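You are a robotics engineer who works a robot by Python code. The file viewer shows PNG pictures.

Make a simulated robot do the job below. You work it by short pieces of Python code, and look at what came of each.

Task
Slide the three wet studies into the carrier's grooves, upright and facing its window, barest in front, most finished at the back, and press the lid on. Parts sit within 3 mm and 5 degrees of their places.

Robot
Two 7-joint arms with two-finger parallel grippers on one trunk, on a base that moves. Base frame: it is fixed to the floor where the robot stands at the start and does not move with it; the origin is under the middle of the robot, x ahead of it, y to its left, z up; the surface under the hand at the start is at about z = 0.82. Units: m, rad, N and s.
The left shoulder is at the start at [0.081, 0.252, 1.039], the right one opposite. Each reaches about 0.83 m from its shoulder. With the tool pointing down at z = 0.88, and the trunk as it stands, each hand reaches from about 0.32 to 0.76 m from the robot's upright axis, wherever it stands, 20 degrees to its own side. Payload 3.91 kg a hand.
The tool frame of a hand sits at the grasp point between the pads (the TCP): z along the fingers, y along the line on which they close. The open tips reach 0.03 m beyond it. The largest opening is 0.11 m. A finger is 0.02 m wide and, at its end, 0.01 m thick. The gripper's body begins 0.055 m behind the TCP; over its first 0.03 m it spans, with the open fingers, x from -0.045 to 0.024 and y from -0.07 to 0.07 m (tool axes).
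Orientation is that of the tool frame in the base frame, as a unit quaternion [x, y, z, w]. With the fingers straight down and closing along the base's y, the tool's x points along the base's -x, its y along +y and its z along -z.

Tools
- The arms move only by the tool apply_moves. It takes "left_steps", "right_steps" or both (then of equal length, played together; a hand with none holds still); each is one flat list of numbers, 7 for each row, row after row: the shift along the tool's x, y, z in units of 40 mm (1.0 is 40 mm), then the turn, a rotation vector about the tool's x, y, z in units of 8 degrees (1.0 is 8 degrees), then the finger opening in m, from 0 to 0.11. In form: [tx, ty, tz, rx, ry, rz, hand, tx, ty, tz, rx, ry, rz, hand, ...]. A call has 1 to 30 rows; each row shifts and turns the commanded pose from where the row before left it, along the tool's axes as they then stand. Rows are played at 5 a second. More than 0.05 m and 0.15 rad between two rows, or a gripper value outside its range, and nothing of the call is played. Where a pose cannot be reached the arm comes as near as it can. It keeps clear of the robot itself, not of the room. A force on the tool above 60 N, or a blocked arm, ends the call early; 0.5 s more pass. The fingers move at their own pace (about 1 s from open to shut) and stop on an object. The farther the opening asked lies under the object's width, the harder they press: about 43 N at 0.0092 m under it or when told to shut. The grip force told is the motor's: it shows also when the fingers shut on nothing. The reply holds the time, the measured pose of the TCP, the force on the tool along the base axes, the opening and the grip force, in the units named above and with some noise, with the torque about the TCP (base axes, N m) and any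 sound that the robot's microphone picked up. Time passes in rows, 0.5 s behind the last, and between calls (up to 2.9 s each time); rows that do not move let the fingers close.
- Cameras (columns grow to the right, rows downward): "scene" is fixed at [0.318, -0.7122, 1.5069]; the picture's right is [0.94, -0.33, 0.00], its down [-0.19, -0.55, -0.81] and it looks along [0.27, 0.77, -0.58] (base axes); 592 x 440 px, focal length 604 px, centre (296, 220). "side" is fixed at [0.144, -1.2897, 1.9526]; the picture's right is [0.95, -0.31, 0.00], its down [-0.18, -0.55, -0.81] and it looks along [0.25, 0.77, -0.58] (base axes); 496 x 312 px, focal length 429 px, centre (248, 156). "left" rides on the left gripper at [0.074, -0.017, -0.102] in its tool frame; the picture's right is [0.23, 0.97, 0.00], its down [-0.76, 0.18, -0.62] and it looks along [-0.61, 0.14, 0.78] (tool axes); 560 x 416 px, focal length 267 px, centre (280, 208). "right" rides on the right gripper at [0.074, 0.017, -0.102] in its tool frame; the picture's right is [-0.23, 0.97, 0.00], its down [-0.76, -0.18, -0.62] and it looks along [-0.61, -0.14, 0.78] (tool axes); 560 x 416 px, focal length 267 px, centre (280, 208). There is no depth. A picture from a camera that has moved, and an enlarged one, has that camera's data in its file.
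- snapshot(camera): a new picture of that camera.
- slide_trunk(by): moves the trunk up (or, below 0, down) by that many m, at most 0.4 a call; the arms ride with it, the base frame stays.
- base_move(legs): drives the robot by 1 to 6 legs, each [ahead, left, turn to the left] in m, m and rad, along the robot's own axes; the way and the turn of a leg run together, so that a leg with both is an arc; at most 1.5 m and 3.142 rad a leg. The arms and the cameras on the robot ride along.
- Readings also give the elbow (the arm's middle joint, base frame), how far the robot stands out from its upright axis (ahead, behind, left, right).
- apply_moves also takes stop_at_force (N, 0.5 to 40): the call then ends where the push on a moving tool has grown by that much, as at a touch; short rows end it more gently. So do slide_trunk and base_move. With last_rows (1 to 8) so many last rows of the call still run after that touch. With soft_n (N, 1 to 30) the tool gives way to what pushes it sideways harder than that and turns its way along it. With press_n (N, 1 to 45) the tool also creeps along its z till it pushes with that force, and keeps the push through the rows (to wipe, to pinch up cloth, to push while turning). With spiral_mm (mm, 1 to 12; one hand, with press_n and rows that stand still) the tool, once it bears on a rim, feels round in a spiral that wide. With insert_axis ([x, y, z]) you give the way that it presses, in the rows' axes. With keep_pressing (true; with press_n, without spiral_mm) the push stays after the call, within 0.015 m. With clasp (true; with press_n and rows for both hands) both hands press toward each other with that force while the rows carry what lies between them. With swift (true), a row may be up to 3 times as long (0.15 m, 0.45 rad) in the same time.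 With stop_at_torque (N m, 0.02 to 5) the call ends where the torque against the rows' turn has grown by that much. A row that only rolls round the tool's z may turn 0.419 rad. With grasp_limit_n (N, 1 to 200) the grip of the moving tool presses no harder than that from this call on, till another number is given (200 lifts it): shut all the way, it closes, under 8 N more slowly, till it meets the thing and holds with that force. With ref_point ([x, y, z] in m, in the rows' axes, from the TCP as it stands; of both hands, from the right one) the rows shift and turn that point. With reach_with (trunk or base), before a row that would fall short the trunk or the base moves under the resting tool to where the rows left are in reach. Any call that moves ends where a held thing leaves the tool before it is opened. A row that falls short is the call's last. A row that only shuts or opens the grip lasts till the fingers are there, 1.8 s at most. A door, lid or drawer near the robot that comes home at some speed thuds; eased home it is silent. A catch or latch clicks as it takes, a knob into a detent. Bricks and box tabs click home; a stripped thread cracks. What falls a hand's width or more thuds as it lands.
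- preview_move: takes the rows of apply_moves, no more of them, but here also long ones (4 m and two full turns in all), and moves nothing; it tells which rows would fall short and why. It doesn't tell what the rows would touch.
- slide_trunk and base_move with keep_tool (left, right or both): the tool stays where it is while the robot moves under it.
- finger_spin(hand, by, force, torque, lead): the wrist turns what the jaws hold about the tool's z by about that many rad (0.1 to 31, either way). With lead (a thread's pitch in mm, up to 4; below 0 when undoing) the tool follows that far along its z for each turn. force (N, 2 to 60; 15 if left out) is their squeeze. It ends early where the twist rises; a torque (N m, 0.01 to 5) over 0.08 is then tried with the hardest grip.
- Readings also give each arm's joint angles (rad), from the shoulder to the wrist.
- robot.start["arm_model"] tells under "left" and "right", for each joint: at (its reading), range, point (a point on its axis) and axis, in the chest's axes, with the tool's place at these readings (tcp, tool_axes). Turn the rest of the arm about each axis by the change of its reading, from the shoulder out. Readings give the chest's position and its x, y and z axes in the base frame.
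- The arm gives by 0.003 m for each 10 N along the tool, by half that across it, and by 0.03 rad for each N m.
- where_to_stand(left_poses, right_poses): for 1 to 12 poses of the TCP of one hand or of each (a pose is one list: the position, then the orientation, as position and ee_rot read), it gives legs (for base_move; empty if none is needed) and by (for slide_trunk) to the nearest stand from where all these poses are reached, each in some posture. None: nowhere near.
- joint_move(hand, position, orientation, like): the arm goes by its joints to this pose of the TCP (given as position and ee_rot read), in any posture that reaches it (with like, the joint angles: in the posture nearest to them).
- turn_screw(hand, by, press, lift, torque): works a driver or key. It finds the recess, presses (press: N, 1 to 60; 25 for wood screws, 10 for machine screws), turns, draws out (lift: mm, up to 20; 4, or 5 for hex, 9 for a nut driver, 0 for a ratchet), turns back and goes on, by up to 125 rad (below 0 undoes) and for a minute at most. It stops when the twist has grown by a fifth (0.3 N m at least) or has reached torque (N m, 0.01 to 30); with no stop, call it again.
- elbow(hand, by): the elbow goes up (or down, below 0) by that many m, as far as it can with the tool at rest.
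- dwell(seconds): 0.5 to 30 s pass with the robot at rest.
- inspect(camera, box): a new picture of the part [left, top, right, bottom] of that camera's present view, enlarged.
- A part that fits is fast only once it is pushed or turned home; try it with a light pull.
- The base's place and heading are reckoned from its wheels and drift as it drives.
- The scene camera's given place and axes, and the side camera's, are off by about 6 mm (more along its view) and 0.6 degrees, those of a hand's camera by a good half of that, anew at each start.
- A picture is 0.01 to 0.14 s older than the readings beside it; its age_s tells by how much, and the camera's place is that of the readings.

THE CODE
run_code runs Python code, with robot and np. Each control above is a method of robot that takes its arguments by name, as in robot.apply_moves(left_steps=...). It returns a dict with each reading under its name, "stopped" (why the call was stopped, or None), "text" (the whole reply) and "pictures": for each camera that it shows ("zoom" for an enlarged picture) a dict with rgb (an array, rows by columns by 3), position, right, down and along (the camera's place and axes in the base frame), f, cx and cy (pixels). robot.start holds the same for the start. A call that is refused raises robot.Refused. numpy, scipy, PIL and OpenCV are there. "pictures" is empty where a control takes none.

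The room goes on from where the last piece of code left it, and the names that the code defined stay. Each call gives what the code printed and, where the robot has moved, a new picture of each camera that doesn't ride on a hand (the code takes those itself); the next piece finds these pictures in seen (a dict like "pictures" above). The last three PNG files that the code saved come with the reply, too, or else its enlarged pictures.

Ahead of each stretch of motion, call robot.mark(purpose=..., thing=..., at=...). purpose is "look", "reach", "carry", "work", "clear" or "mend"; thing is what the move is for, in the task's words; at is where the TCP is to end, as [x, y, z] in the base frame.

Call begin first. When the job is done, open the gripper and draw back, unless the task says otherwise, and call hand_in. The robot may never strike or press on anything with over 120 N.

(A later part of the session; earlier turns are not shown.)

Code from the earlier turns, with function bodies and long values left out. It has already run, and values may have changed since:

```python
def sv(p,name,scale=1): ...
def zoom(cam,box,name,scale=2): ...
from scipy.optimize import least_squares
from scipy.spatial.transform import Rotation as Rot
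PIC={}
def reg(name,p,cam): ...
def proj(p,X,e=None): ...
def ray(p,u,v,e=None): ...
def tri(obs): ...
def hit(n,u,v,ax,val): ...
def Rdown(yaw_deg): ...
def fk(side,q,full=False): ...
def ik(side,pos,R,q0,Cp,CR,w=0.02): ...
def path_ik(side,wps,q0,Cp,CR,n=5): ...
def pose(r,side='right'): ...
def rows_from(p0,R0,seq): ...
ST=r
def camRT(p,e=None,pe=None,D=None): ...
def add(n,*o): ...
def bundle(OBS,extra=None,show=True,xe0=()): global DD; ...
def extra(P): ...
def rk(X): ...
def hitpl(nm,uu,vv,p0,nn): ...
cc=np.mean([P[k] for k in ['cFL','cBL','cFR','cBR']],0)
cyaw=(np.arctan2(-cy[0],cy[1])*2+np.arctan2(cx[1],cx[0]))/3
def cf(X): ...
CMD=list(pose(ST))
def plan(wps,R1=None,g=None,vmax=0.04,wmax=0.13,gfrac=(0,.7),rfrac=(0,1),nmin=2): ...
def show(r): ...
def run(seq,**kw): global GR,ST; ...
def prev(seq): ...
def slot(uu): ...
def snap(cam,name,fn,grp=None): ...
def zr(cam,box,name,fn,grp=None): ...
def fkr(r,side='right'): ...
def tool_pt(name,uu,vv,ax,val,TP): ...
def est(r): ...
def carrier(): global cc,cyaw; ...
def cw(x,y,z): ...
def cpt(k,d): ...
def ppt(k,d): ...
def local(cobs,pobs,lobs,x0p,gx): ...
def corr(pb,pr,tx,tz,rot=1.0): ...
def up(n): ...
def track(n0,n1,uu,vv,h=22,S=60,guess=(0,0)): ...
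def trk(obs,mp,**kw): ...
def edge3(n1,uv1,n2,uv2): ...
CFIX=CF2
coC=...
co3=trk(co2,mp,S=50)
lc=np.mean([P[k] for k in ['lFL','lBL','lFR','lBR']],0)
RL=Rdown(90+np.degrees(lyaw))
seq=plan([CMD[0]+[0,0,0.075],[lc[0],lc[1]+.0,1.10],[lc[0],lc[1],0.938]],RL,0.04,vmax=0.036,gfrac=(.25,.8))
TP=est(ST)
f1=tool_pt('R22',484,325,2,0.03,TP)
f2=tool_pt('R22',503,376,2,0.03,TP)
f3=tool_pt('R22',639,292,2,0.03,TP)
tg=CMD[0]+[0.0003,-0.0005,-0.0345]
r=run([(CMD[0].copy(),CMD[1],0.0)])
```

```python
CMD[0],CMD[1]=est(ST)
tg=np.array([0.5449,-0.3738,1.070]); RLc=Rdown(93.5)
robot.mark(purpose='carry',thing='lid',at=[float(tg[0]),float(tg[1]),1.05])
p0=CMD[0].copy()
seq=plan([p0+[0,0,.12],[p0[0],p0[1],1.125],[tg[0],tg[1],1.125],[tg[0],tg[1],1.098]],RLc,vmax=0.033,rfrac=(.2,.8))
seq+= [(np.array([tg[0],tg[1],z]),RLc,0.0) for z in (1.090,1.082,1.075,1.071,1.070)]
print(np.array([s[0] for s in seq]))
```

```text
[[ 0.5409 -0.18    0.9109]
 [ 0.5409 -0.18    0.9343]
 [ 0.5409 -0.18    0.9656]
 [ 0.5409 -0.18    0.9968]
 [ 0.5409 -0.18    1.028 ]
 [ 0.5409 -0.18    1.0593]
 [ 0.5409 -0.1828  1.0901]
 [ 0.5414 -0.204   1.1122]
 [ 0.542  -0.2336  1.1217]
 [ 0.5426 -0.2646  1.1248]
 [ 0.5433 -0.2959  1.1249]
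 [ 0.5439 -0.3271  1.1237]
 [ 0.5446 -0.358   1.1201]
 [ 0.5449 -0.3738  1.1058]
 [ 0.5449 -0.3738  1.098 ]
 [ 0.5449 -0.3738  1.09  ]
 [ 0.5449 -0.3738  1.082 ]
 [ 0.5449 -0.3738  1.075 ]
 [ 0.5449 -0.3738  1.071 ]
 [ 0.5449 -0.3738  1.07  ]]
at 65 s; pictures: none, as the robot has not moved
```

```python
r=run(seq); print(fkr(r)[0])
snap('right','R24','a.png','r24'); zr('scene',[310,290,490,440],'Ze1','b.png'); zr('side',[245,180,315,245],'Ze2','c.png');
```

```text
t 69.7 stopped None p [ 0.543  -0.3736  1.0703] cmd-p mm [ 1.9 -0.2 -0.3] rot err deg [-0.26  0.4   0.1 ] F [0.7, 0.6, -1.2] T [-0.02, -0.02, 0.02] w 0.015 42.9 q [1.449, 2.208, -0.862, 2.138, 1.969, -1.557, -1.148] elbow [0.2605, -0.4915, 1.2511] chest [0.1434, 0.0423, 1.1454] base [0.1011, 0.0227, 0.432]
["right joints allow a turn about the tool's z of: [4.363, -1.92]"]
[ 0.5431 -0.3735  1.0716]
at 70 s; pictures: scene, side, a.png, b.png, c.png
```

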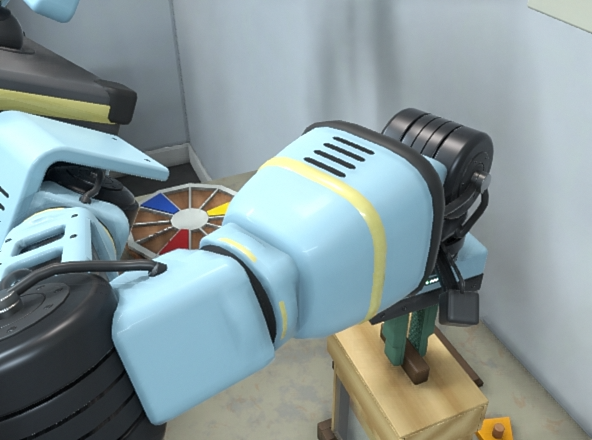

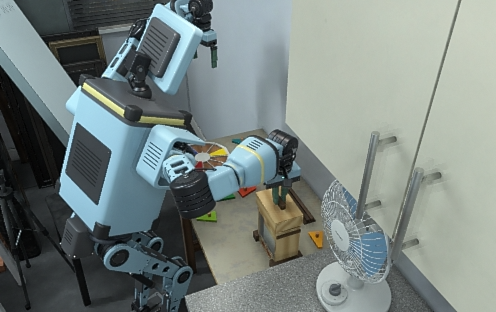

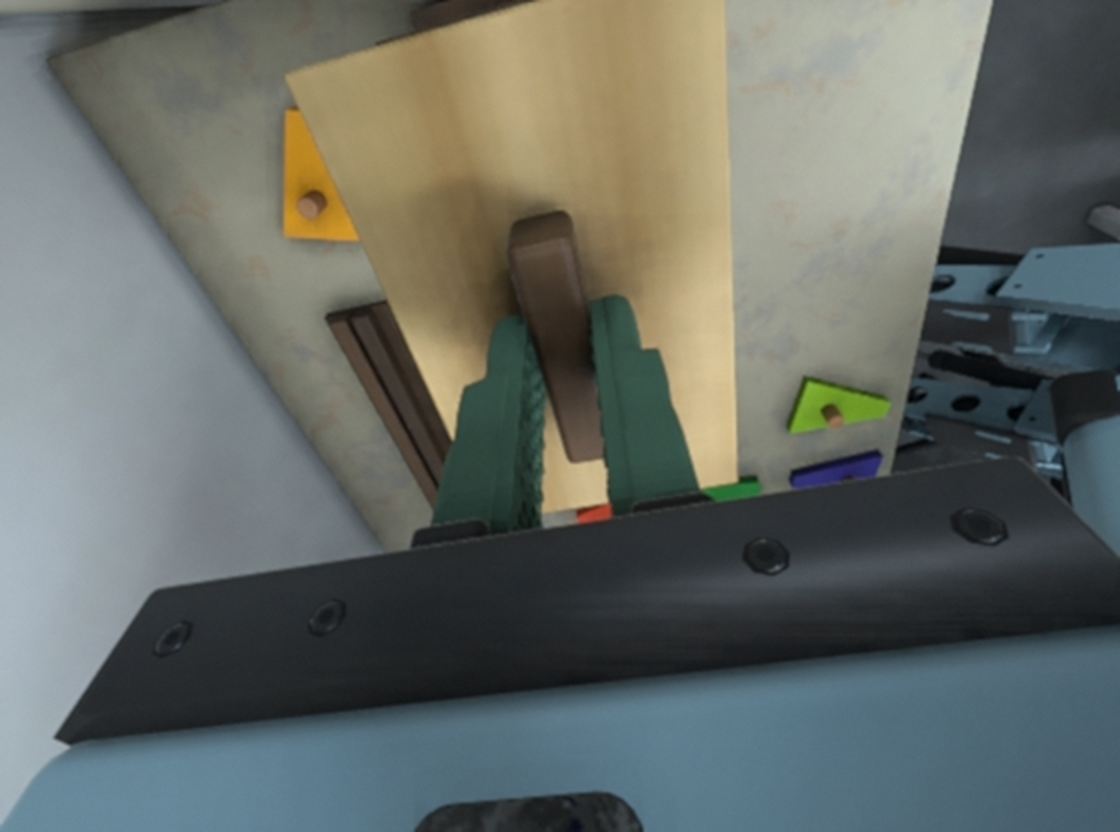

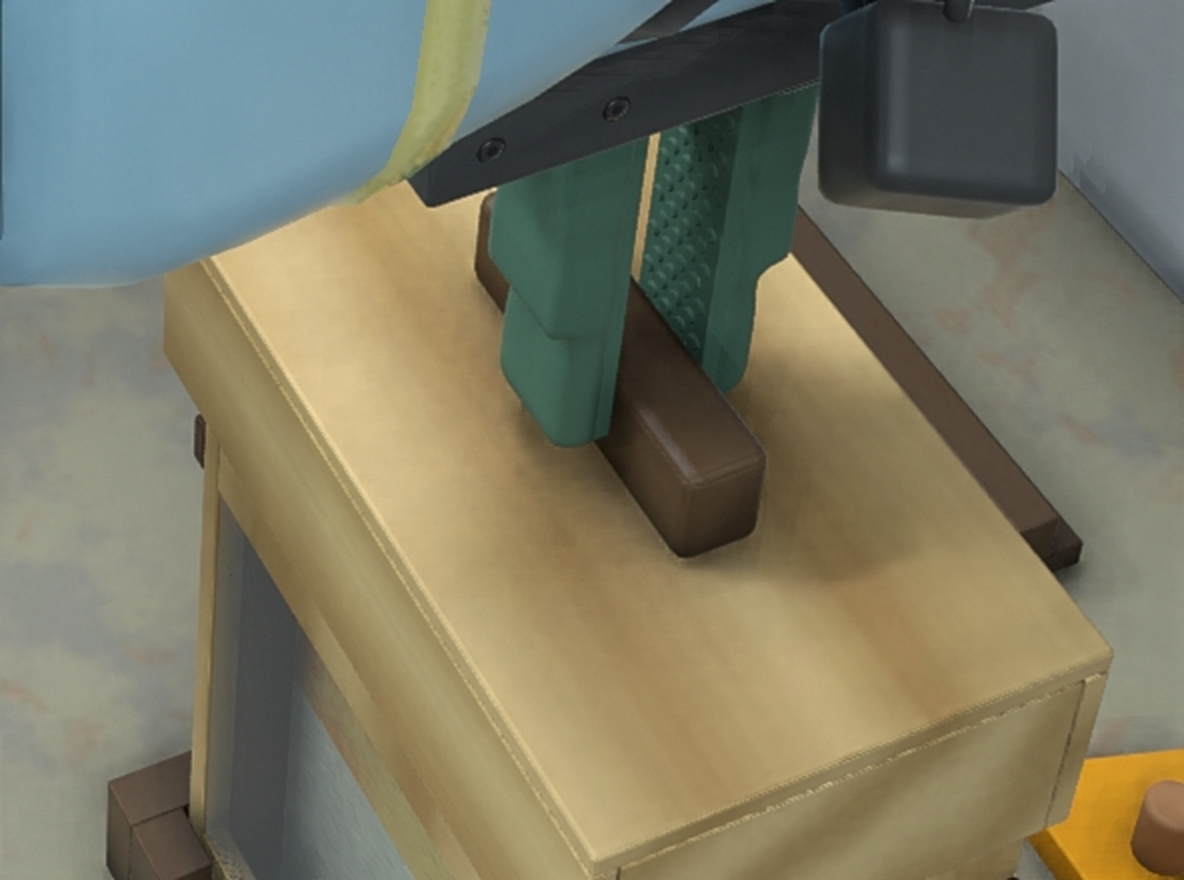

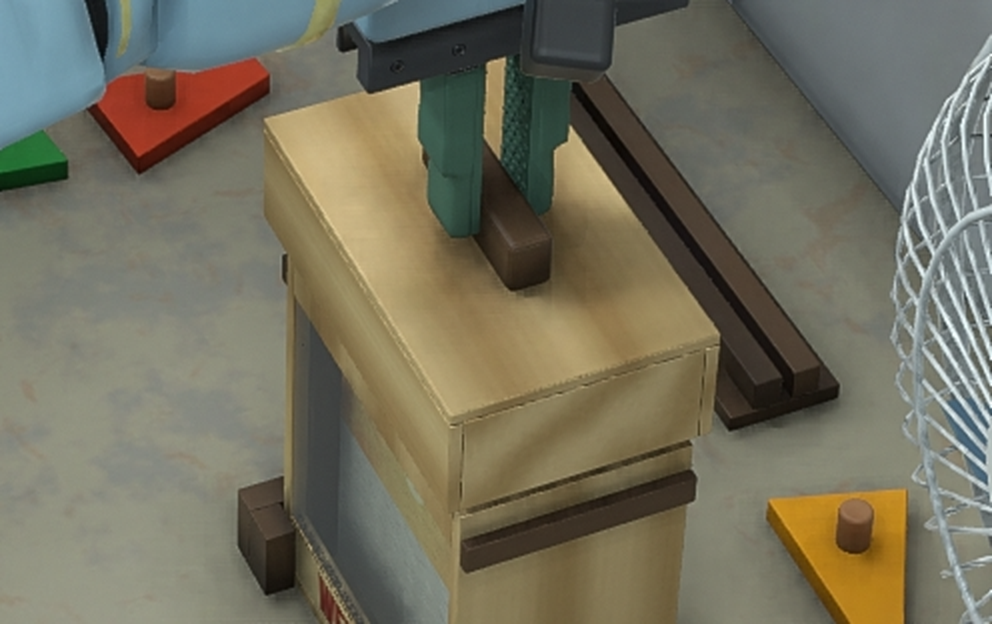

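```python
zr('right',[120,20,260,185],'Ze3','a.png','r24'); zr('right',[330,170,460,260],'Ze4','b.png','r24'); zr('side',[256,205,306,240],'Ze5','c.png');
```

```text
at 70 s; pictures: a.png, b.png, c.png
```

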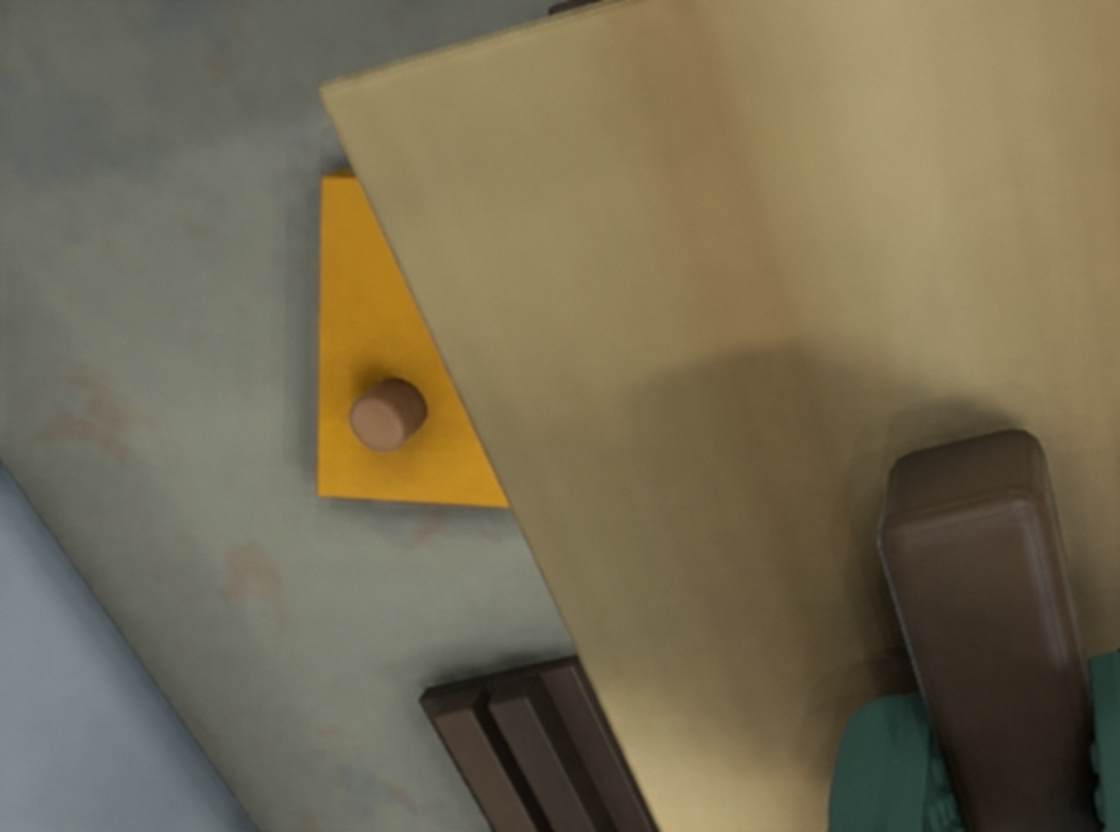

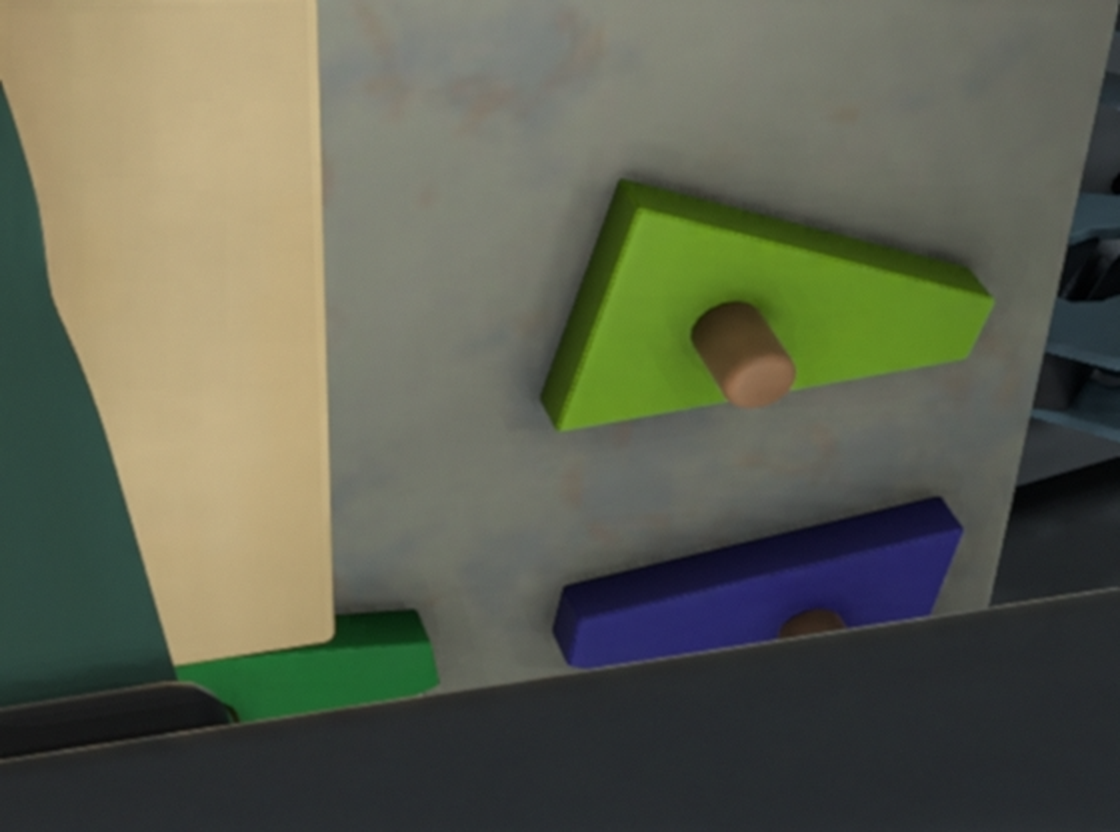

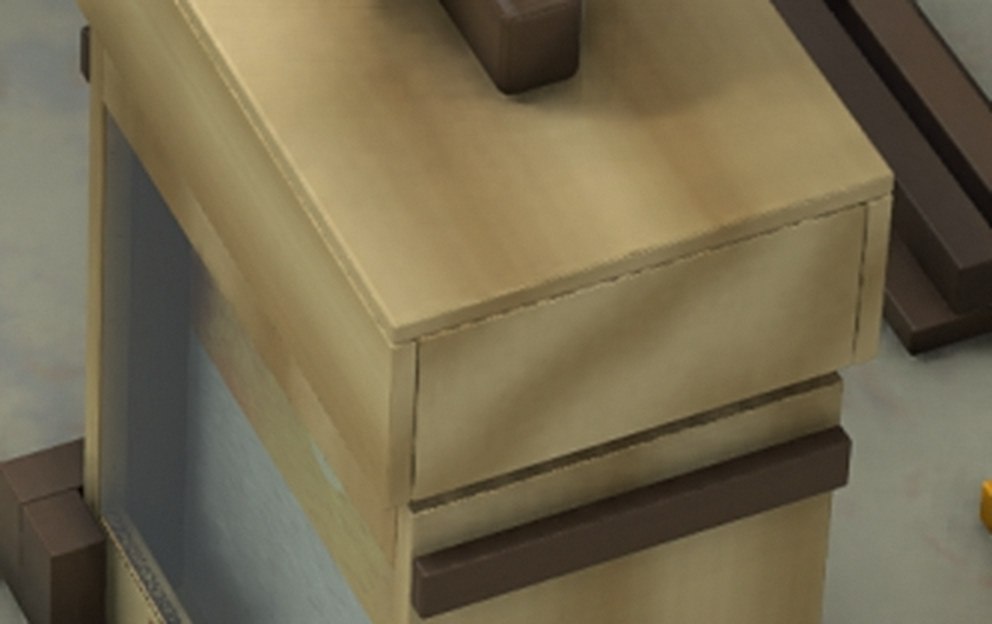

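```python
zr('scene',[315,330,395,390],'Ze6','a.png'); zr('scene',[392,380,492,440],'Ze7','b.png'); sv(PIC['Zc24'],'c.png',2)
```

```text
at 70 s; pictures: a.png, b.png, c.png
```

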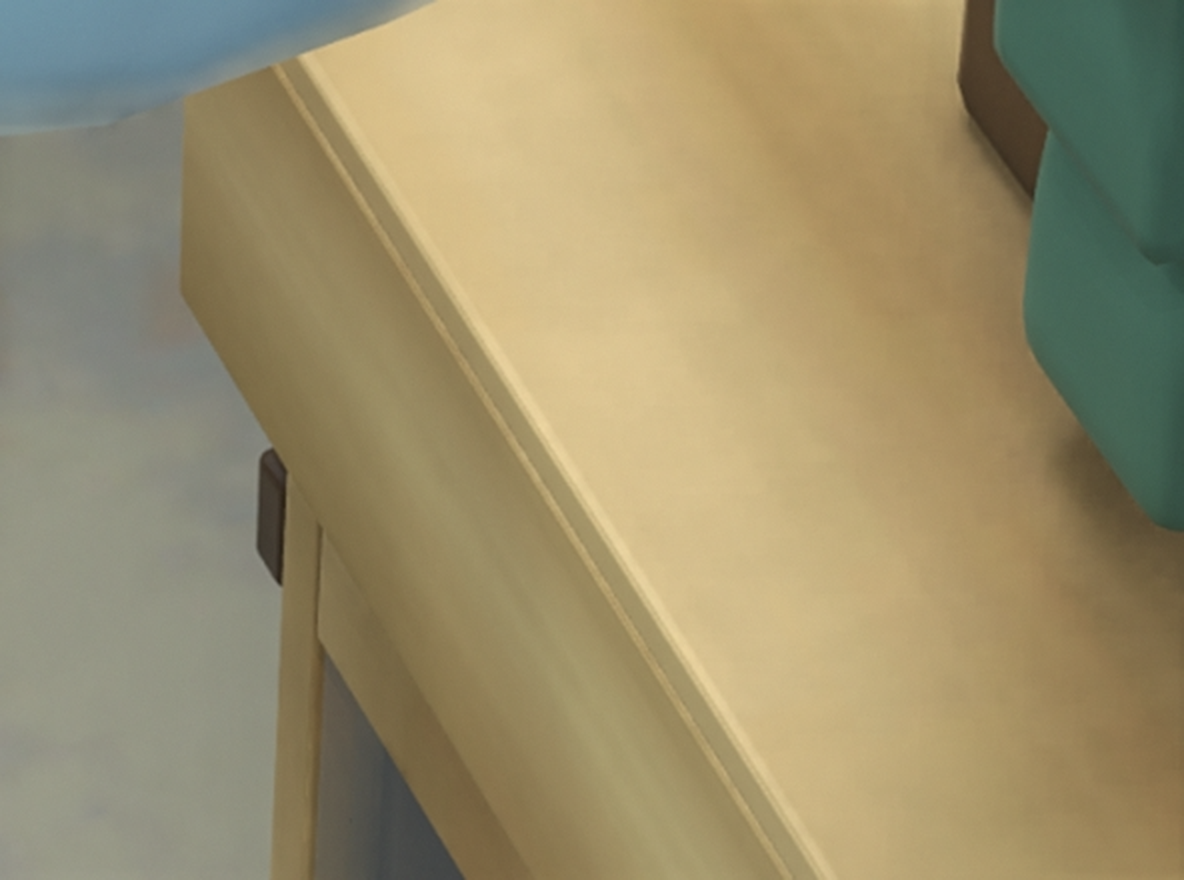

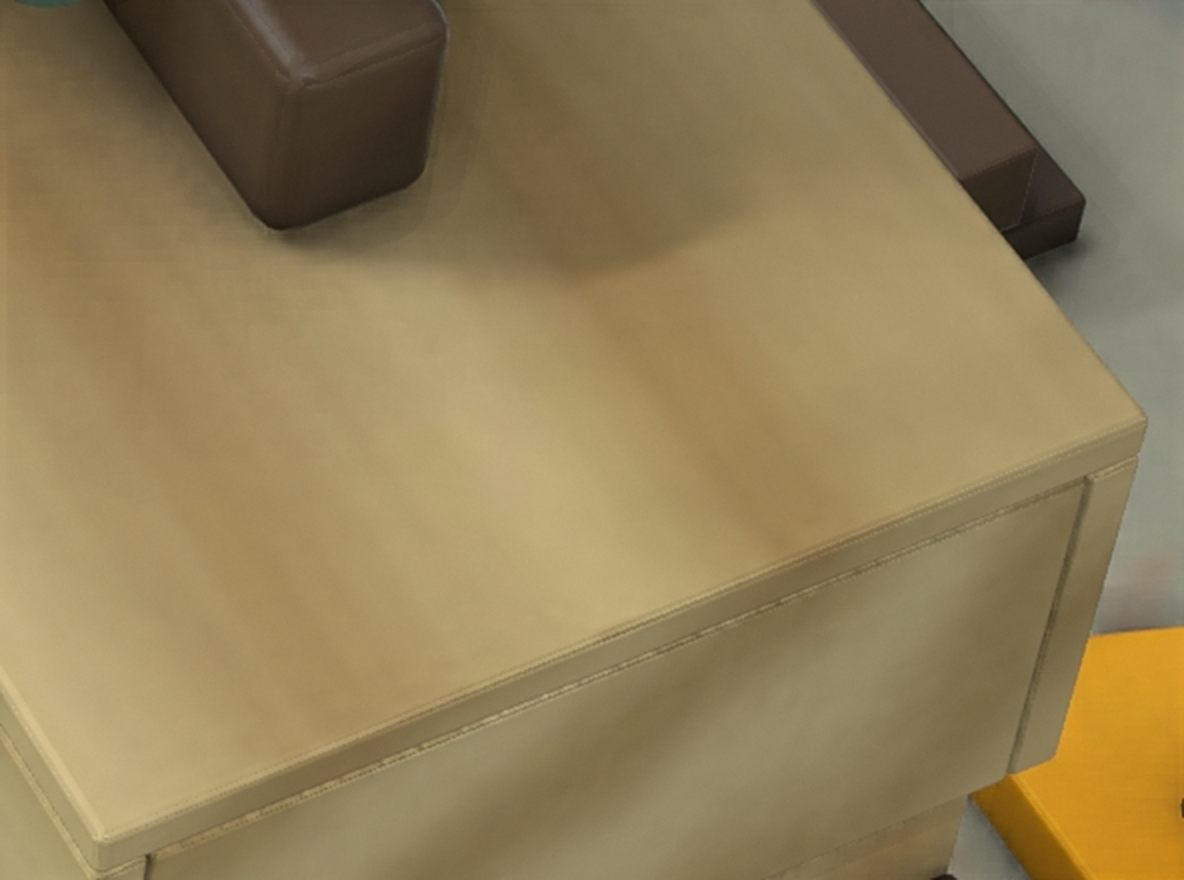

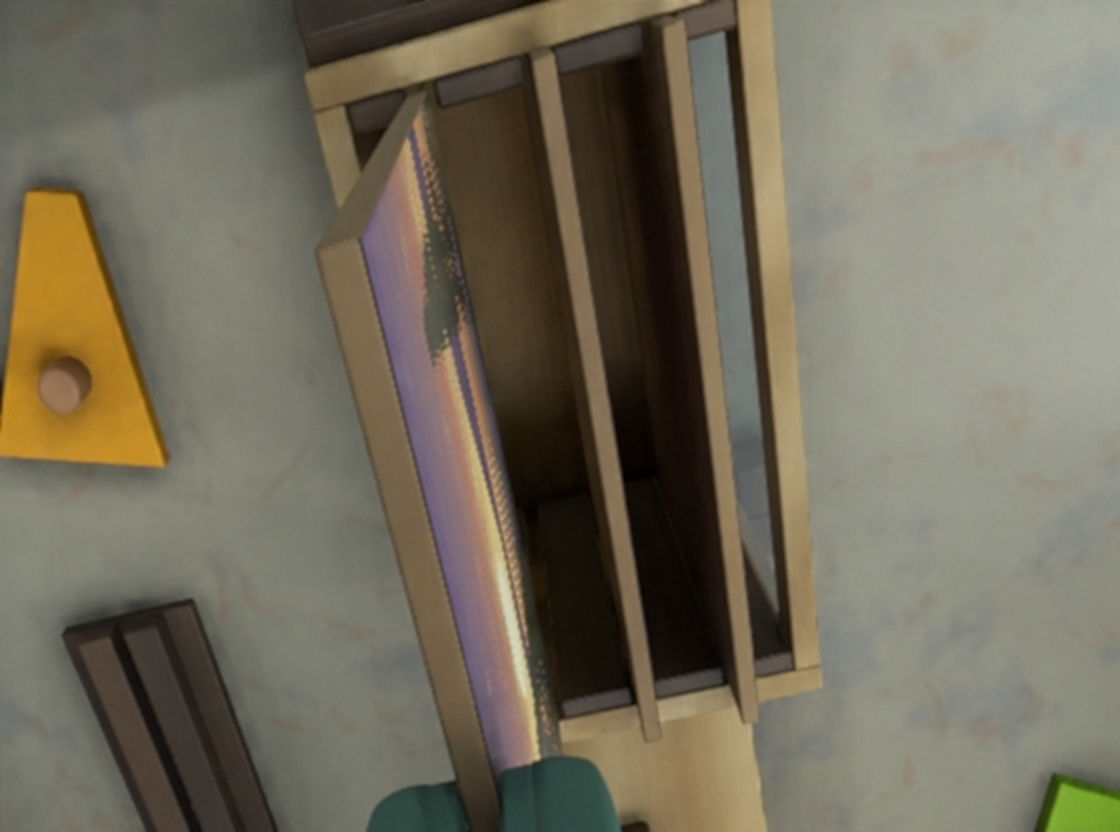

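```python
def lpt(k,d):
    a,b,h=d; return np.array([{'F':-a,'B':a}[k[1]],{'L':b,'R':-b}[k[2]],{'t':h,'b':0}[k[0]]])
def lidfit(cobs,LM,pobs,lobs,x0p):
    cobs=CFIX+cobs
    key=lambda n:PIC[n].get('grp') or PIC[n]['cam']
    pics={o[0] for o in cobs+pobs+lobs}|{o[0] for v in LM.values() for o in v}
    gs=sorted({key(n) for n in pics}); Rc=Rot.from_euler('z',cyaw).as_matrix(); base={}
    for nme in pics:
        R,t=camRT(PIC[nme]); base[nme]=(Rc.T@R,Rc.T@(t-cc)*1000)
    ln=list(LM); X0=np.array([cf(tri(LM[k])) if k!='tc' else cf(hit(*LM[k][0],2,.8274)) for k in ln]); o=13+6*len(gs)
    def res(x):
        cd=x[:4];pd=x[4:7];pp=x[7:10];pr=Rot.from_rotvec(x[10:13]/100).as_matrix();G={g:x[13+6*i:19+6*i] for i,g in enumerate(gs)}
        GR_={g:Rot.from_rotvec(G[g][3:]/1000).as_matrix() for g in gs}; X=x[o:].reshape(-1,3)
        def pj(n,X):
            R,t=base[n];g=key(n);p=PIC[n];c=(GR_[g]@X+G[g][:3]-t)@R
            return np.array([p['f']*c[0]/c[2]+p['cx'],p['f']*c[1]/c[2]+p['cy']])*2
        out=[]
        for n,k,uu,vv in cobs: out+=list((pj(n,cpt(k,cd))-[uu,vv])/1.5)
        for n,k,uu,vv in pobs: out+=list((pj(n,pr@lpt(k,pd)+pp)-[uu,vv])/2)
        for n,k1,k2,uu,vv in lobs:
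            a=pj(n,pr@lpt(k1,pd)+pp);b=pj(n,pr@lpt(k2,pd)+pp);d=(b-a)/np.linalg.norm(b-a); e=np.array([uu,vv])-a; out+=[(d[0]*e[1]-d[1]*e[0])/2]
        for i,k in enumerate(ln):
            for n,uu,vv in LM[k]: out+=list((pj(n,X[i])-[uu,vv])/1.5)
            out+=[(X[i,2]-ZL[k])/1.0]
        out+=list((cd-[41.6,69.6,36,63.7])/.2)+list((pd-[46.95,75,43.5])/[.3,.3,.5])
        for g in gs: out+=list(G[g][:3]/1.0)+list(G[g][3:]/3.0)
        return np.array(out)
    x0=np.r_[41.6,69.5,36,63.5,46.95,75,43.5,x0p,0,0,0,np.zeros(6*len(gs)),X0.ravel()]
    s=least_squares(res,x0,loss='soft_l1',f_scale=1.5); x=s.x
    sd=np.sqrt(np.diag(np.linalg.inv(s.jac.T@s.jac)))
    print('dims',x[:7].round(2),'\nbottom centre',x[7:10].round(2),'+-',sd[7:10].round(2),'rot deg',np.degrees(x[10:13]/100).round(2),'+-',np.degrees(sd[10:13]/100).round(2))
    print({g:x[13+6*i:19+6*i].round(1) for i,g in enumerate(gs)}); print('res',(s.fun[2*len(cobs):len(s.fun)-7-6*len(gs)]).round(1))
    return x[7:10],Rot.from_rotvec(x[10:13]/100)
ZL=dict(y1=-149,y2=-149,y3=-149,yk=-132.5,r1=-151.5,l1=-159,l2=-149,lk=-132.5,tc=-159)
LM=dict(y1=[('Zc4',38,214),('Zc24',27,192),('Ze3',323,178),('R21',297,119)],y2=[('Zc4',9,470),('Ze3',318,496),('R21',292,260)],
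y3=[('Zc4',170,482),('Zc24',165,467),('R21',384,265),('Zs22',1039,598)],yk=[('Zc4',71,405),('Zc24',61,389),('Ze3',380,421),('R21',321,227),('Zd12',963,479)],
r1=[('Zc4',70,645),('Zc24',63,635),('Ze3',419,700),('Ze7',1086,200),('R21',337,346)],l1=[('Zc4',1042,782),('Zc24',1054,774),('Ze4',622,179),('R21',860,408),('Zs6',737,720)],
l2=[('Zc4',1049,791),('Zc24',1061,783),('Ze4',639,208),('Zs6',737,705)],lk=[('Ze4',760,380),('R21',893,456),('Zs6',669,636)],tc=[('R24',48,60),('R21',23,61)])
cL=coC+co3+[('R21','oBR',425,73),('R21','sBR',434,99),('R21','iBR',456,94),('R21','iFR',766,10),('R21','oFL',779,448),('R21','sFL',778,436),('Ze5','oBR',842,377)]
pL=[('Ze3','tBR',319,87),('Ze7','tBR',1147,417),('Ze5','tBR',894,177),('Ze4','tFL',335,640),('Ze2','tFL',264,119),('Ze7','tFR',101,838),('Ze5','tFR',394,330),('Ze7','bBR',1056,758),('Ze5','bBR',877,357),('Ze6','bFL',181,294),('Ze2','bFL',264,216),('Ze5','bFR',389,506)]
lL=[('Ze4','tFL','tFR',317,0),('R24','tFL','tFR',724,0),('Ze6','tFL','tFR',303,55),('Ze6','tFL','tFR',835,880),('Ze3','tBR','tFR',640,0),('Ze3','tBR','tBL',660,830),('Ze7','tBR','tBL',812,0),('R24','tFL','tBL',545,513),('Ze6','bFL','bFR',535,880)]
pb,pr=lidfit(cL,LM,pL,lL,[0,0,8])
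```

```text
dims [41.61 69.7  35.91 63.74 46.99 74.99 44.1 ] 
bottom centre [-0.86  1.4   8.06] +- [0.25 0.34 0.51] rot deg [ 0.18 -0.31 -0.41] +- [0.16 0.18 0.07]
{'r18': array([-0.5, -0.4, -1.5,  1.2,  1. ,  0.5]), 'r20': array([-0.1, -1.4, -0.2,  1.9, -1.1,  1.6]), 'r21': array([-0. , -0.3, -0.8,  1. , -1.3,  1.6]), 'r24': array([-1.4, -1.4, -1.8, -0.2, -2. ,  0.6]), 'scene': array([-0.5, -0.6,  0.4, -2.5, -1.3,  1.9]), 'side': array([ 0. , -0.4, -0.2,  0.3, -2.4,  2.6])}
res [-0.4  1.6  1.5  0.5 -0.  -1.  -0.6  0.1  0.4  0.3  0.7 -0.2  0.4 -2.  -0.7 -0.7 -0.2  0.   0.3 -0.3  0.2 -0.1 -0.8  1.5 -0.2 -0.6  0.1 -2.9  1.
  0.7  1.  -0.5  0.4  0.2  0.6  0.1 -0.  -0.1 -0.4 -0.3  0.1 -0.1 -0.6  0.2  0.3  0.   0.3 -0.8  0.3  0.7 -0.2 -0.2  0.2  0.7 -0.5  0.2 -0.1 -0.3
 -0.2 -0.3  0.2 -0.8  0.1  0.3  0.2  0.4  0.2 -0.5 -0.6 -0.2 -0.1 -0.5 -0.4  0.5 -0.  -0.2 -0.1 -1.  -0.2 -0.1 -0.  -0.6 -0.  -0.3  0.1  0.8 -1.7
 -0.9 -0.5  0.3  0.4 -0.   0.1  0.1  0.6 -0.2 -0.2 -0.2  0.6  0.6  0.  -0.1 -0.   1.   0.1  0.2 -0.1 -0.7 -0.   0.6 -0.   0. ]
at 70 s; pictures: none, as the robot has not moved
```

```python
def corrL(pb,pr,tz,rot=1.0):
    Rc=Rot.from_euler('z',cyaw); Rw=Rc*Rot.from_rotvec(-rot*pr.as_rotvec())*Rc.inv()
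    arm=np.array([0,0,0.076])
    return CMD[0]-arm+Rw.apply(arm)+Rc.apply((np.array([0,0,tz])-pb)/1000), Rw*CMD[1]
p1,R1_=corrL(pb,pr,3.0,0.8); print((p1-CMD[0])*1000)
r=run(plan([p1],R1_,nmin=3)); print(fkr(r)[0])
def lidshots(s,g):
    snap('right','R'+s,'x.png',g); zr('side',[245,180,315,245],s+'2','x.png'); zr('right',[120,20,260,185],s+'3','x.png',g); zr('right',[330,170,460,260],s+'4','x.png',g)
    zr('side',[256,205,306,240],s+'5','a.png'); zr('scene',[315,330,395,390],s+'6','b.png'); zr('scene',[392,380,492,440],s+'7','c.png')
    return {'R24':'R'+s,**{'Ze%d'%i:s+str(i) for i in range(2,8)}}
mp=lidshots('Zf','r25')
LM2={}
for k,v in LM.items():
    LM2[k]=[]
    for nme,uu,vv in v:
        if nme in('Ze3','Ze4','R24'):
            a,b,sc=track(nme,mp[nme],uu,vv,h=18,S=45); print(k,a,b,round(sc,2),end=' | '); LM2[k].append((mp[nme],a,b))
        else: LM2[k].append((nme,uu,vv))
print(); pL2=trk(pL,mp,S=70,h=20)
```

```text
[ 1.2623 -1.1294 -5.0569]
t 70.8 stopped None p [ 0.5427 -0.3763  1.0668] cmd-p mm [ 3.5  1.4 -1.9] rot err deg [-0.33  0.4  -0.06] F [0.9, -0.4, 0.1] T [0.02, -0.02, 0.03] w 0.015 43.1 q [1.45, 2.204, -0.878, 2.135, 1.958, -1.546, -1.161] elbow [0.2567, -0.4898, 1.2528] chest [0.1434, 0.0423, 1.1454] base [0.101, 0.0227, 0.432]
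["right joints allow a turn about the tool's z of: [4.363, -1.92]"]
[ 0.545  -0.3754  1.067 ]
y1 324 185 1.0 | y2 317 504 1.0 | yk 380 430 0.99 | r1 417 710 1.0 | l1 627 209 1.0 | l2 644 238 1.0 | lk 762 412 0.98 | tc 45 60 0.99 | 
Zf3 tBR 319 88 0.99 | Zf7 tBR 1171 460 0.97 | Zf5 tBR 907 199 0.99 | Zf4 tFL 335 641 0.81 | Zf2 tFL 269 133 0.92 | Zf7 tFR 171 874 0.79 | Zf5 tFR 410 355 0.96 | Zf7 bBR 1079 798 0.99 | Zf5 bBR 891 375 0.89 | Zf6 bFL 201 353 0.98 | Zf2 bFL 268 229 0.97 | Zf5 bFR 389 528 0.69 |
at 71 s; pictures: scene, side, a.png, b.png, c.png
```

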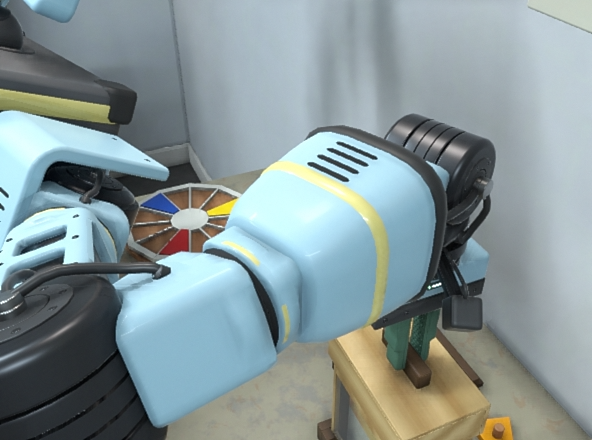

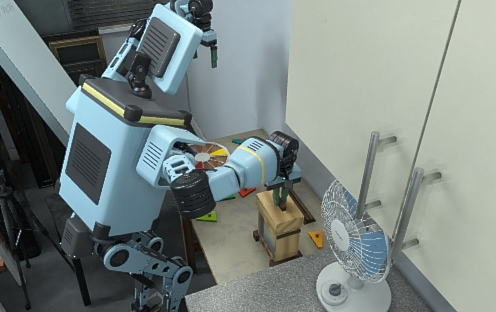

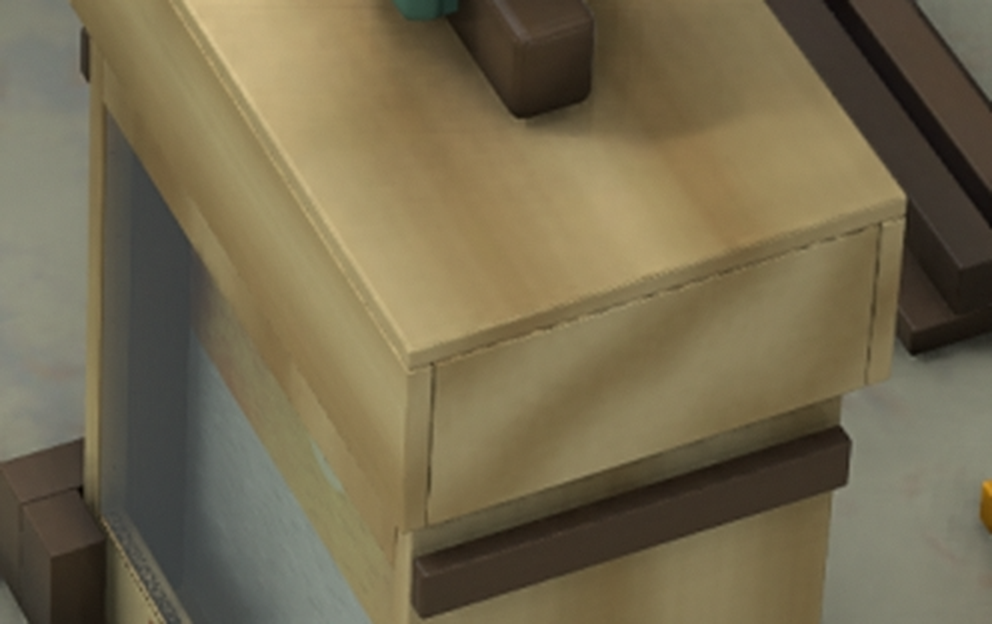

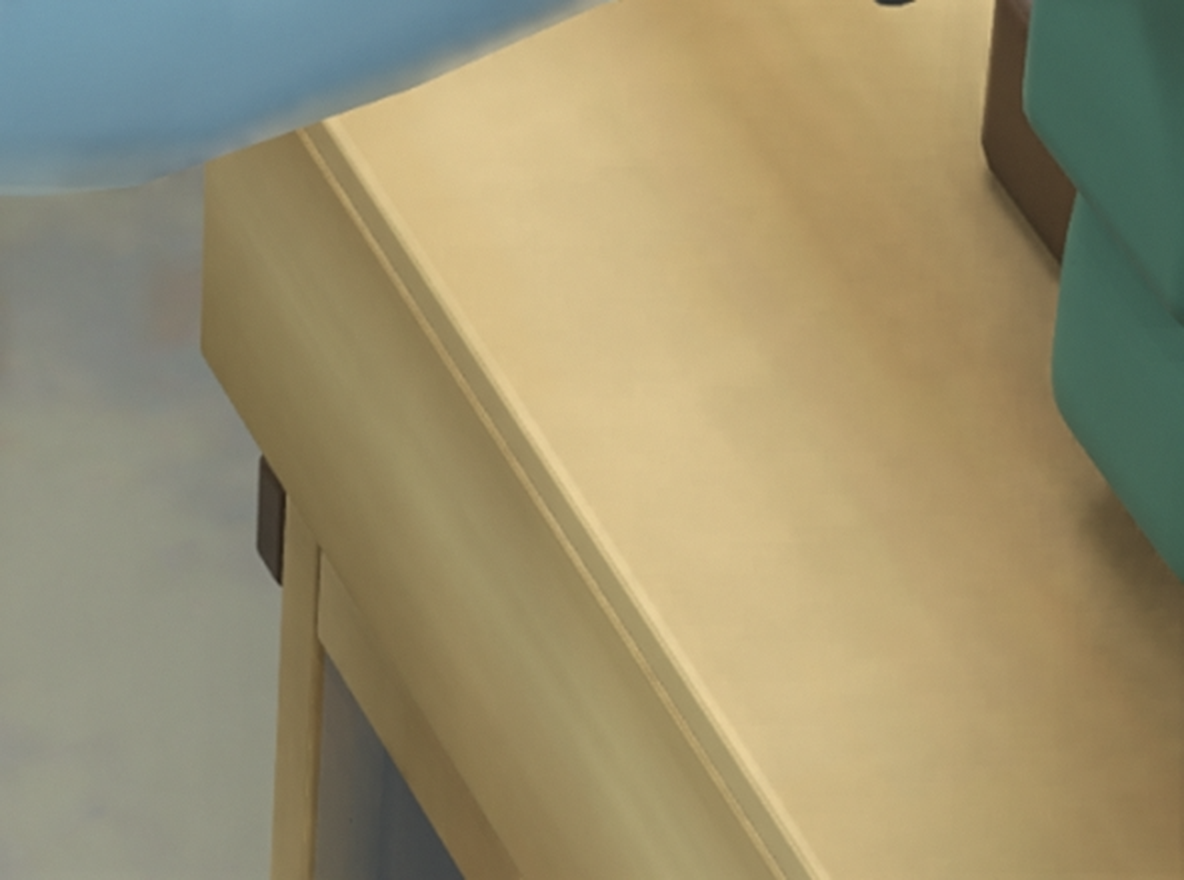

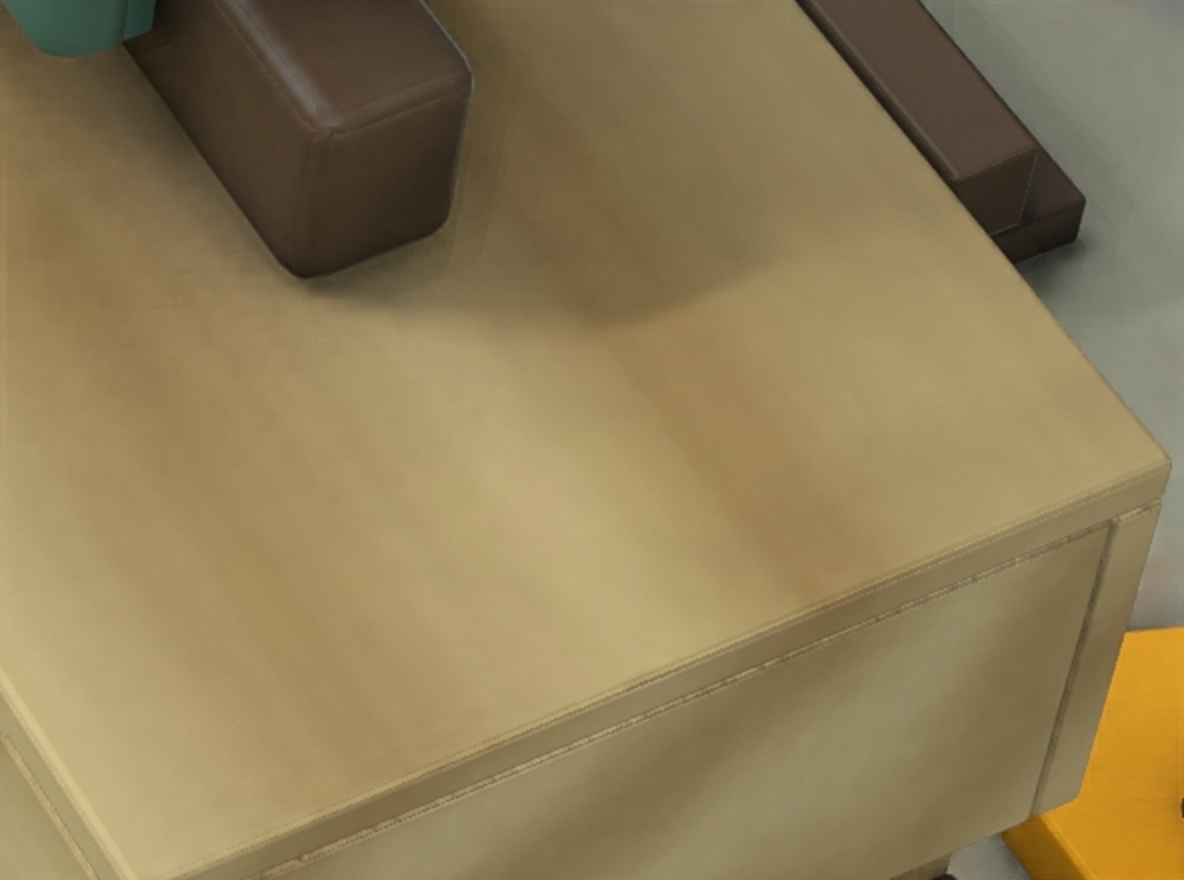

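```python
pL2=[o for o in pL2 if (o[0],o[1]) not in (('Zf7','tFR'),('Zf5','bFR'))]+[('Zf5','bFR',404,529)]
lL2=[(mp[o[0]],)+o[1:] for o in lL if o[0] in('Ze3','Ze4','R24')]+[('Zf6','tFL','tFR',328,117),('Zf6','tFL','tFR',831,880),('Zf7','tBR','tBL',797,0),('Zf6','bFL','bFR',522,880)]
pb,pr=lidfit(cL,LM2,pL2,lL2,[0,0,3])
print('ledge',cf(hitpl('Zf5',846,428,cw(0,-73.7,0),Rot.from_euler('z',cyaw).apply([0,1,0]))),cf(hitpl('Zf5',415,560,cw(0,-69.7,0),Rot.from_euler('z',cyaw).apply([0,1,0]))),cf(hitpl('Zd12',447,488,cw(0,-69.7,0),Rot.from_euler('z',cyaw).apply([0,1,0]))))
print('wall',[cf(hitpl('Zf7',*uv,cw(0,-75,0),Rot.from_euler('z',cyaw).apply([0,1,0]))) for uv in [(1113,523),(1161,503),(1036,815),(1079,798)]])
```

```text
dims [41.61 69.71 35.91 63.75 46.98 74.99 43.92] 
bottom centre [ 0.29 -0.8   3.94] +- [0.27 0.34 0.52] rot deg [ 0.07 -0.03  0.14] +- [0.21 0.23 0.1 ]
{'r18': array([-0.5, -0.4, -1.5,  1.2,  1. ,  0.5]), 'r20': array([-0.1, -1.4, -0.2,  1.8, -1. ,  1.6]), 'r21': array([-0. , -0.3, -0.8,  1. , -1.1,  1.7]), 'r25': array([-1.1, -0.4, -1.7,  1.7, -2.2, -1.6]), 'scene': array([-0.5, -0.6,  0.4, -2.6, -1.1,  2. ]), 'side': array([-0. , -0.4, -0.2, -0.1, -2.9,  2.6])}
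res [-0.8  1.7  2.2  0.4  0.1 -1.4 -0.3 -0.   0.2  0.1  0.8 -2.9 -0.6 -0.6 -0.9  1.3 -0.  -0.2  0.3  0.  -0.5  1.3 -0.2 -0.4  0.7  0.8 -0.6  0.1 -2.5
  1.4  2.1  0.1  0.6  0.1 -0.1  0.  -0.4 -0.3  0.1  0.  -0.4  0.2  0.1  0.1  0.4 -0.8  0.2  0.6 -0.2 -0.2  0.2  0.7 -0.4  0.2 -0.1 -0.3 -0.2 -0.3
  0.2 -0.8  0.3  0.4  0.2  0.4  0.4 -0.6 -0.6 -0.2  0.  -0.5 -0.3  0.3 -0.3 -0.3 -0.2 -1.  -0.1 -0.1 -0.  -0.6  0.  -0.2  0.   0.6 -1.6 -0.9 -0.6
  0.3  0.5 -0.   0.   0.1  0.5 -0.2 -0.1 -0.3  0.6  0.6  0.2 -0.2 -0.3  1.1  0.2  0.  -0.2 -0.7 -0.   0.6  0.   0. ]
ledge [ 41.3101 -73.7     -8.3309] [-40.2328 -69.7    -12.5982] [-41.9697 -69.7     -1.7317]
wall [array([ 43.5325, -75.    ,  41.1297]), array([ 48.1326, -75.    ,  41.196 ]), array([ 44.3374, -75.    ,   2.0788]), array([ 48.6607, -75.    ,   1.9066])]
at 71 s; pictures: none, as the robot has not moved
```

```python
p1,R1_=corrL(pb,pr,3.5,0.0); p1=p1+[0,-0.0001,0]; print((p1-CMD[0])*1000); z0=est(ST)[0][2]
seq=[(p1,R1_,0.0)]+[(p1-[0,0,z],R1_,0.0) for z in (.001,.002,.0035,.005,.007,.009,.011,.013,.015,.017,.019)]
r=run(seq,stop_at_force=6); print('travel',z0-est(ST)[0][2])
zr('side',[256,205,306,240],'Zg5','a.png'); zr('scene',[315,330,395,390],'Zg6','b.png');
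```

```text
[-0.3438  0.6793 -0.4364]
t 73.5 stopped stopped in row 11 (right hand): the force on the tool changed by as much as was asked; the commanded pose now lies on the row's line, as far along as the tool got p [ 0.5432 -0.3745  1.0531] cmd-p mm [0. 0. 0.] rot err deg [0. 0. 0.] F [0.4, 0.4, 0.3] T [-0.18, -0.03, 0.0] w 0.015 42.9 q [1.443, 2.199, -0.913, 2.149, 1.937, -1.517, -1.152] elbow [0.2577, -0.4927, 1.2509] chest [0.1434, 0.0424, 1.1454] base [0.101, 0.0227, 0.432]
["right joints allow a turn about the tool's z of: [4.363, -1.92]", 'heard: snap', "stopped in row 11 (right hand): the force on the tool changed by as much as was asked; the commanded pose now lies on the row's line, as far along as the tool got"]
travel 0.0135717769801047
at 74 s; pictures: scene, side, a.png, b.png
```

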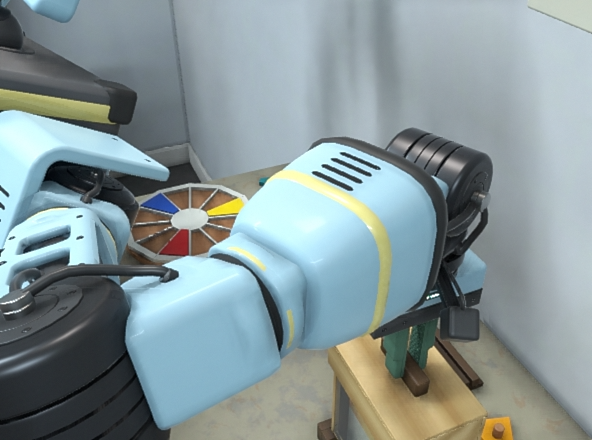

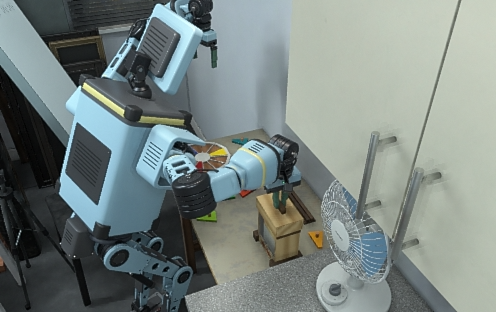

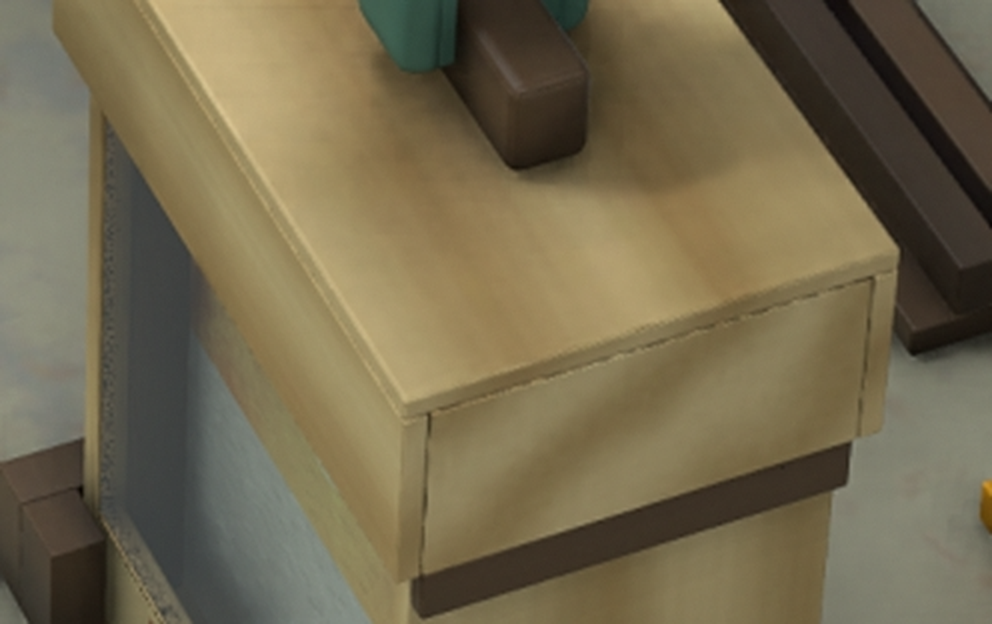

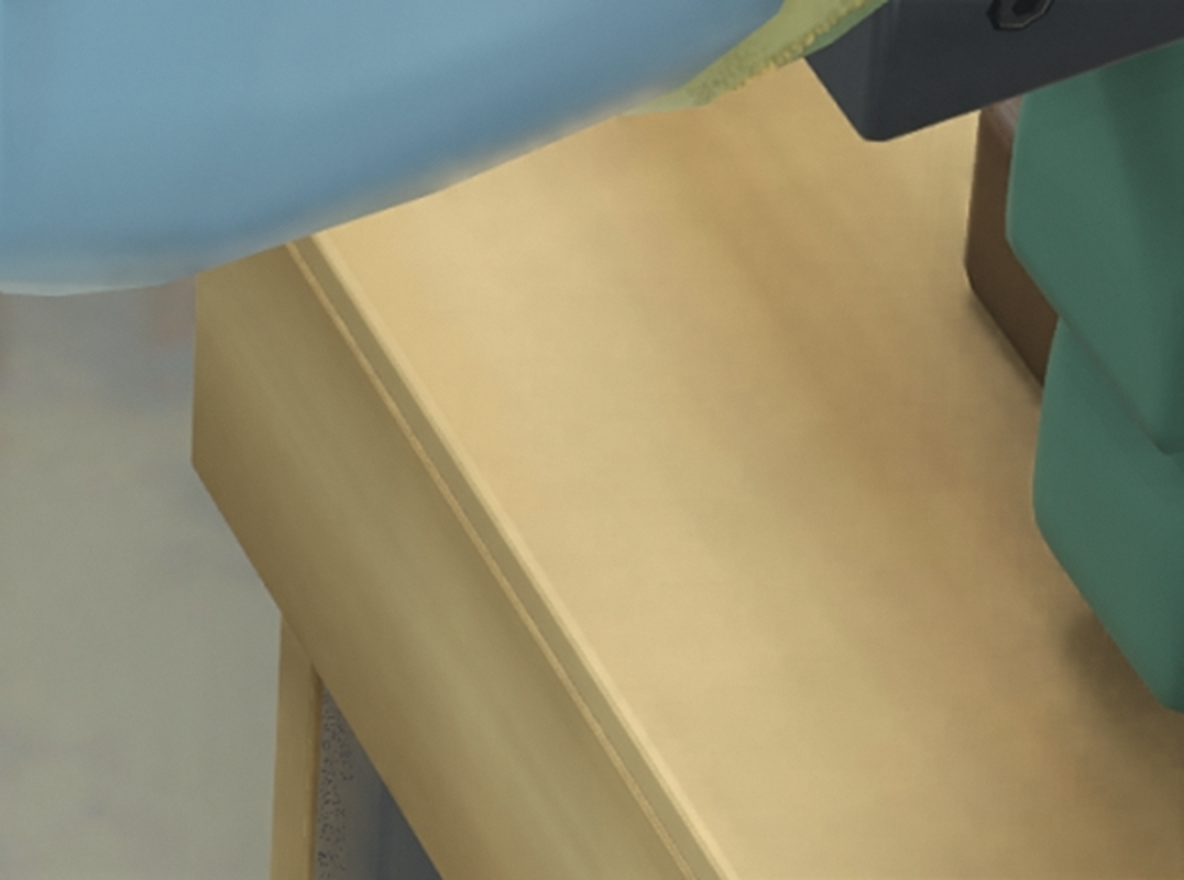

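```python
robot.mark(purpose='work',thing='lid',at=[float(CMD[0][0]),float(CMD[0][1]),1.052])
p1=CMD[0].copy()
seq=[(p1-[0,0,z],CMD[1],0.0) for z in (.0015,.003,.0045,.006,.0075)]
r=run(seq,stop_at_force=18); print(est(ST)[0])
zr('side',[256,205,306,240],'Zh5','a.png'); zr('scene',[315,330,395,390],'Zh6','b.png');
print(track('Zg5','Zh5',899,252,S=20),track('Zg6','Zh6',192,462,S=30))
```

```text
t 75.3 stopped stopped in row 5 (right hand): the force on the tool changed by as much as was asked; the commanded pose now lies on the row's line, as far along as the tool got p [ 0.5431 -0.3745  1.0531] cmd-p mm [0. 0. 0.] rot err deg [0. 0. 0.] F [0.6, -1.0, 0.3] T [-0.27, -0.09, -0.02] w 0.015 42.4 q [1.443, 2.201, -0.913, 2.15, 1.936, -1.513, -1.152] elbow [0.2589, -0.4933, 1.2519] chest [0.1433, 0.0424, 1.1453] base [0.101, 0.0228, 0.432]
["right joints allow a turn about the tool's z of: [4.363, -1.92]", "stopped in row 5 (right hand): the force on the tool changed by as much as was asked; the commanded pose now lies on the row's line, as far along as the tool got"]
[ 0.5441 -0.3747  1.0534]
(899, 252, 0.9989205002784729) (191, 463, 0.995566189289093)
at 75 s; pictures: scene, side, a.png, b.png
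```

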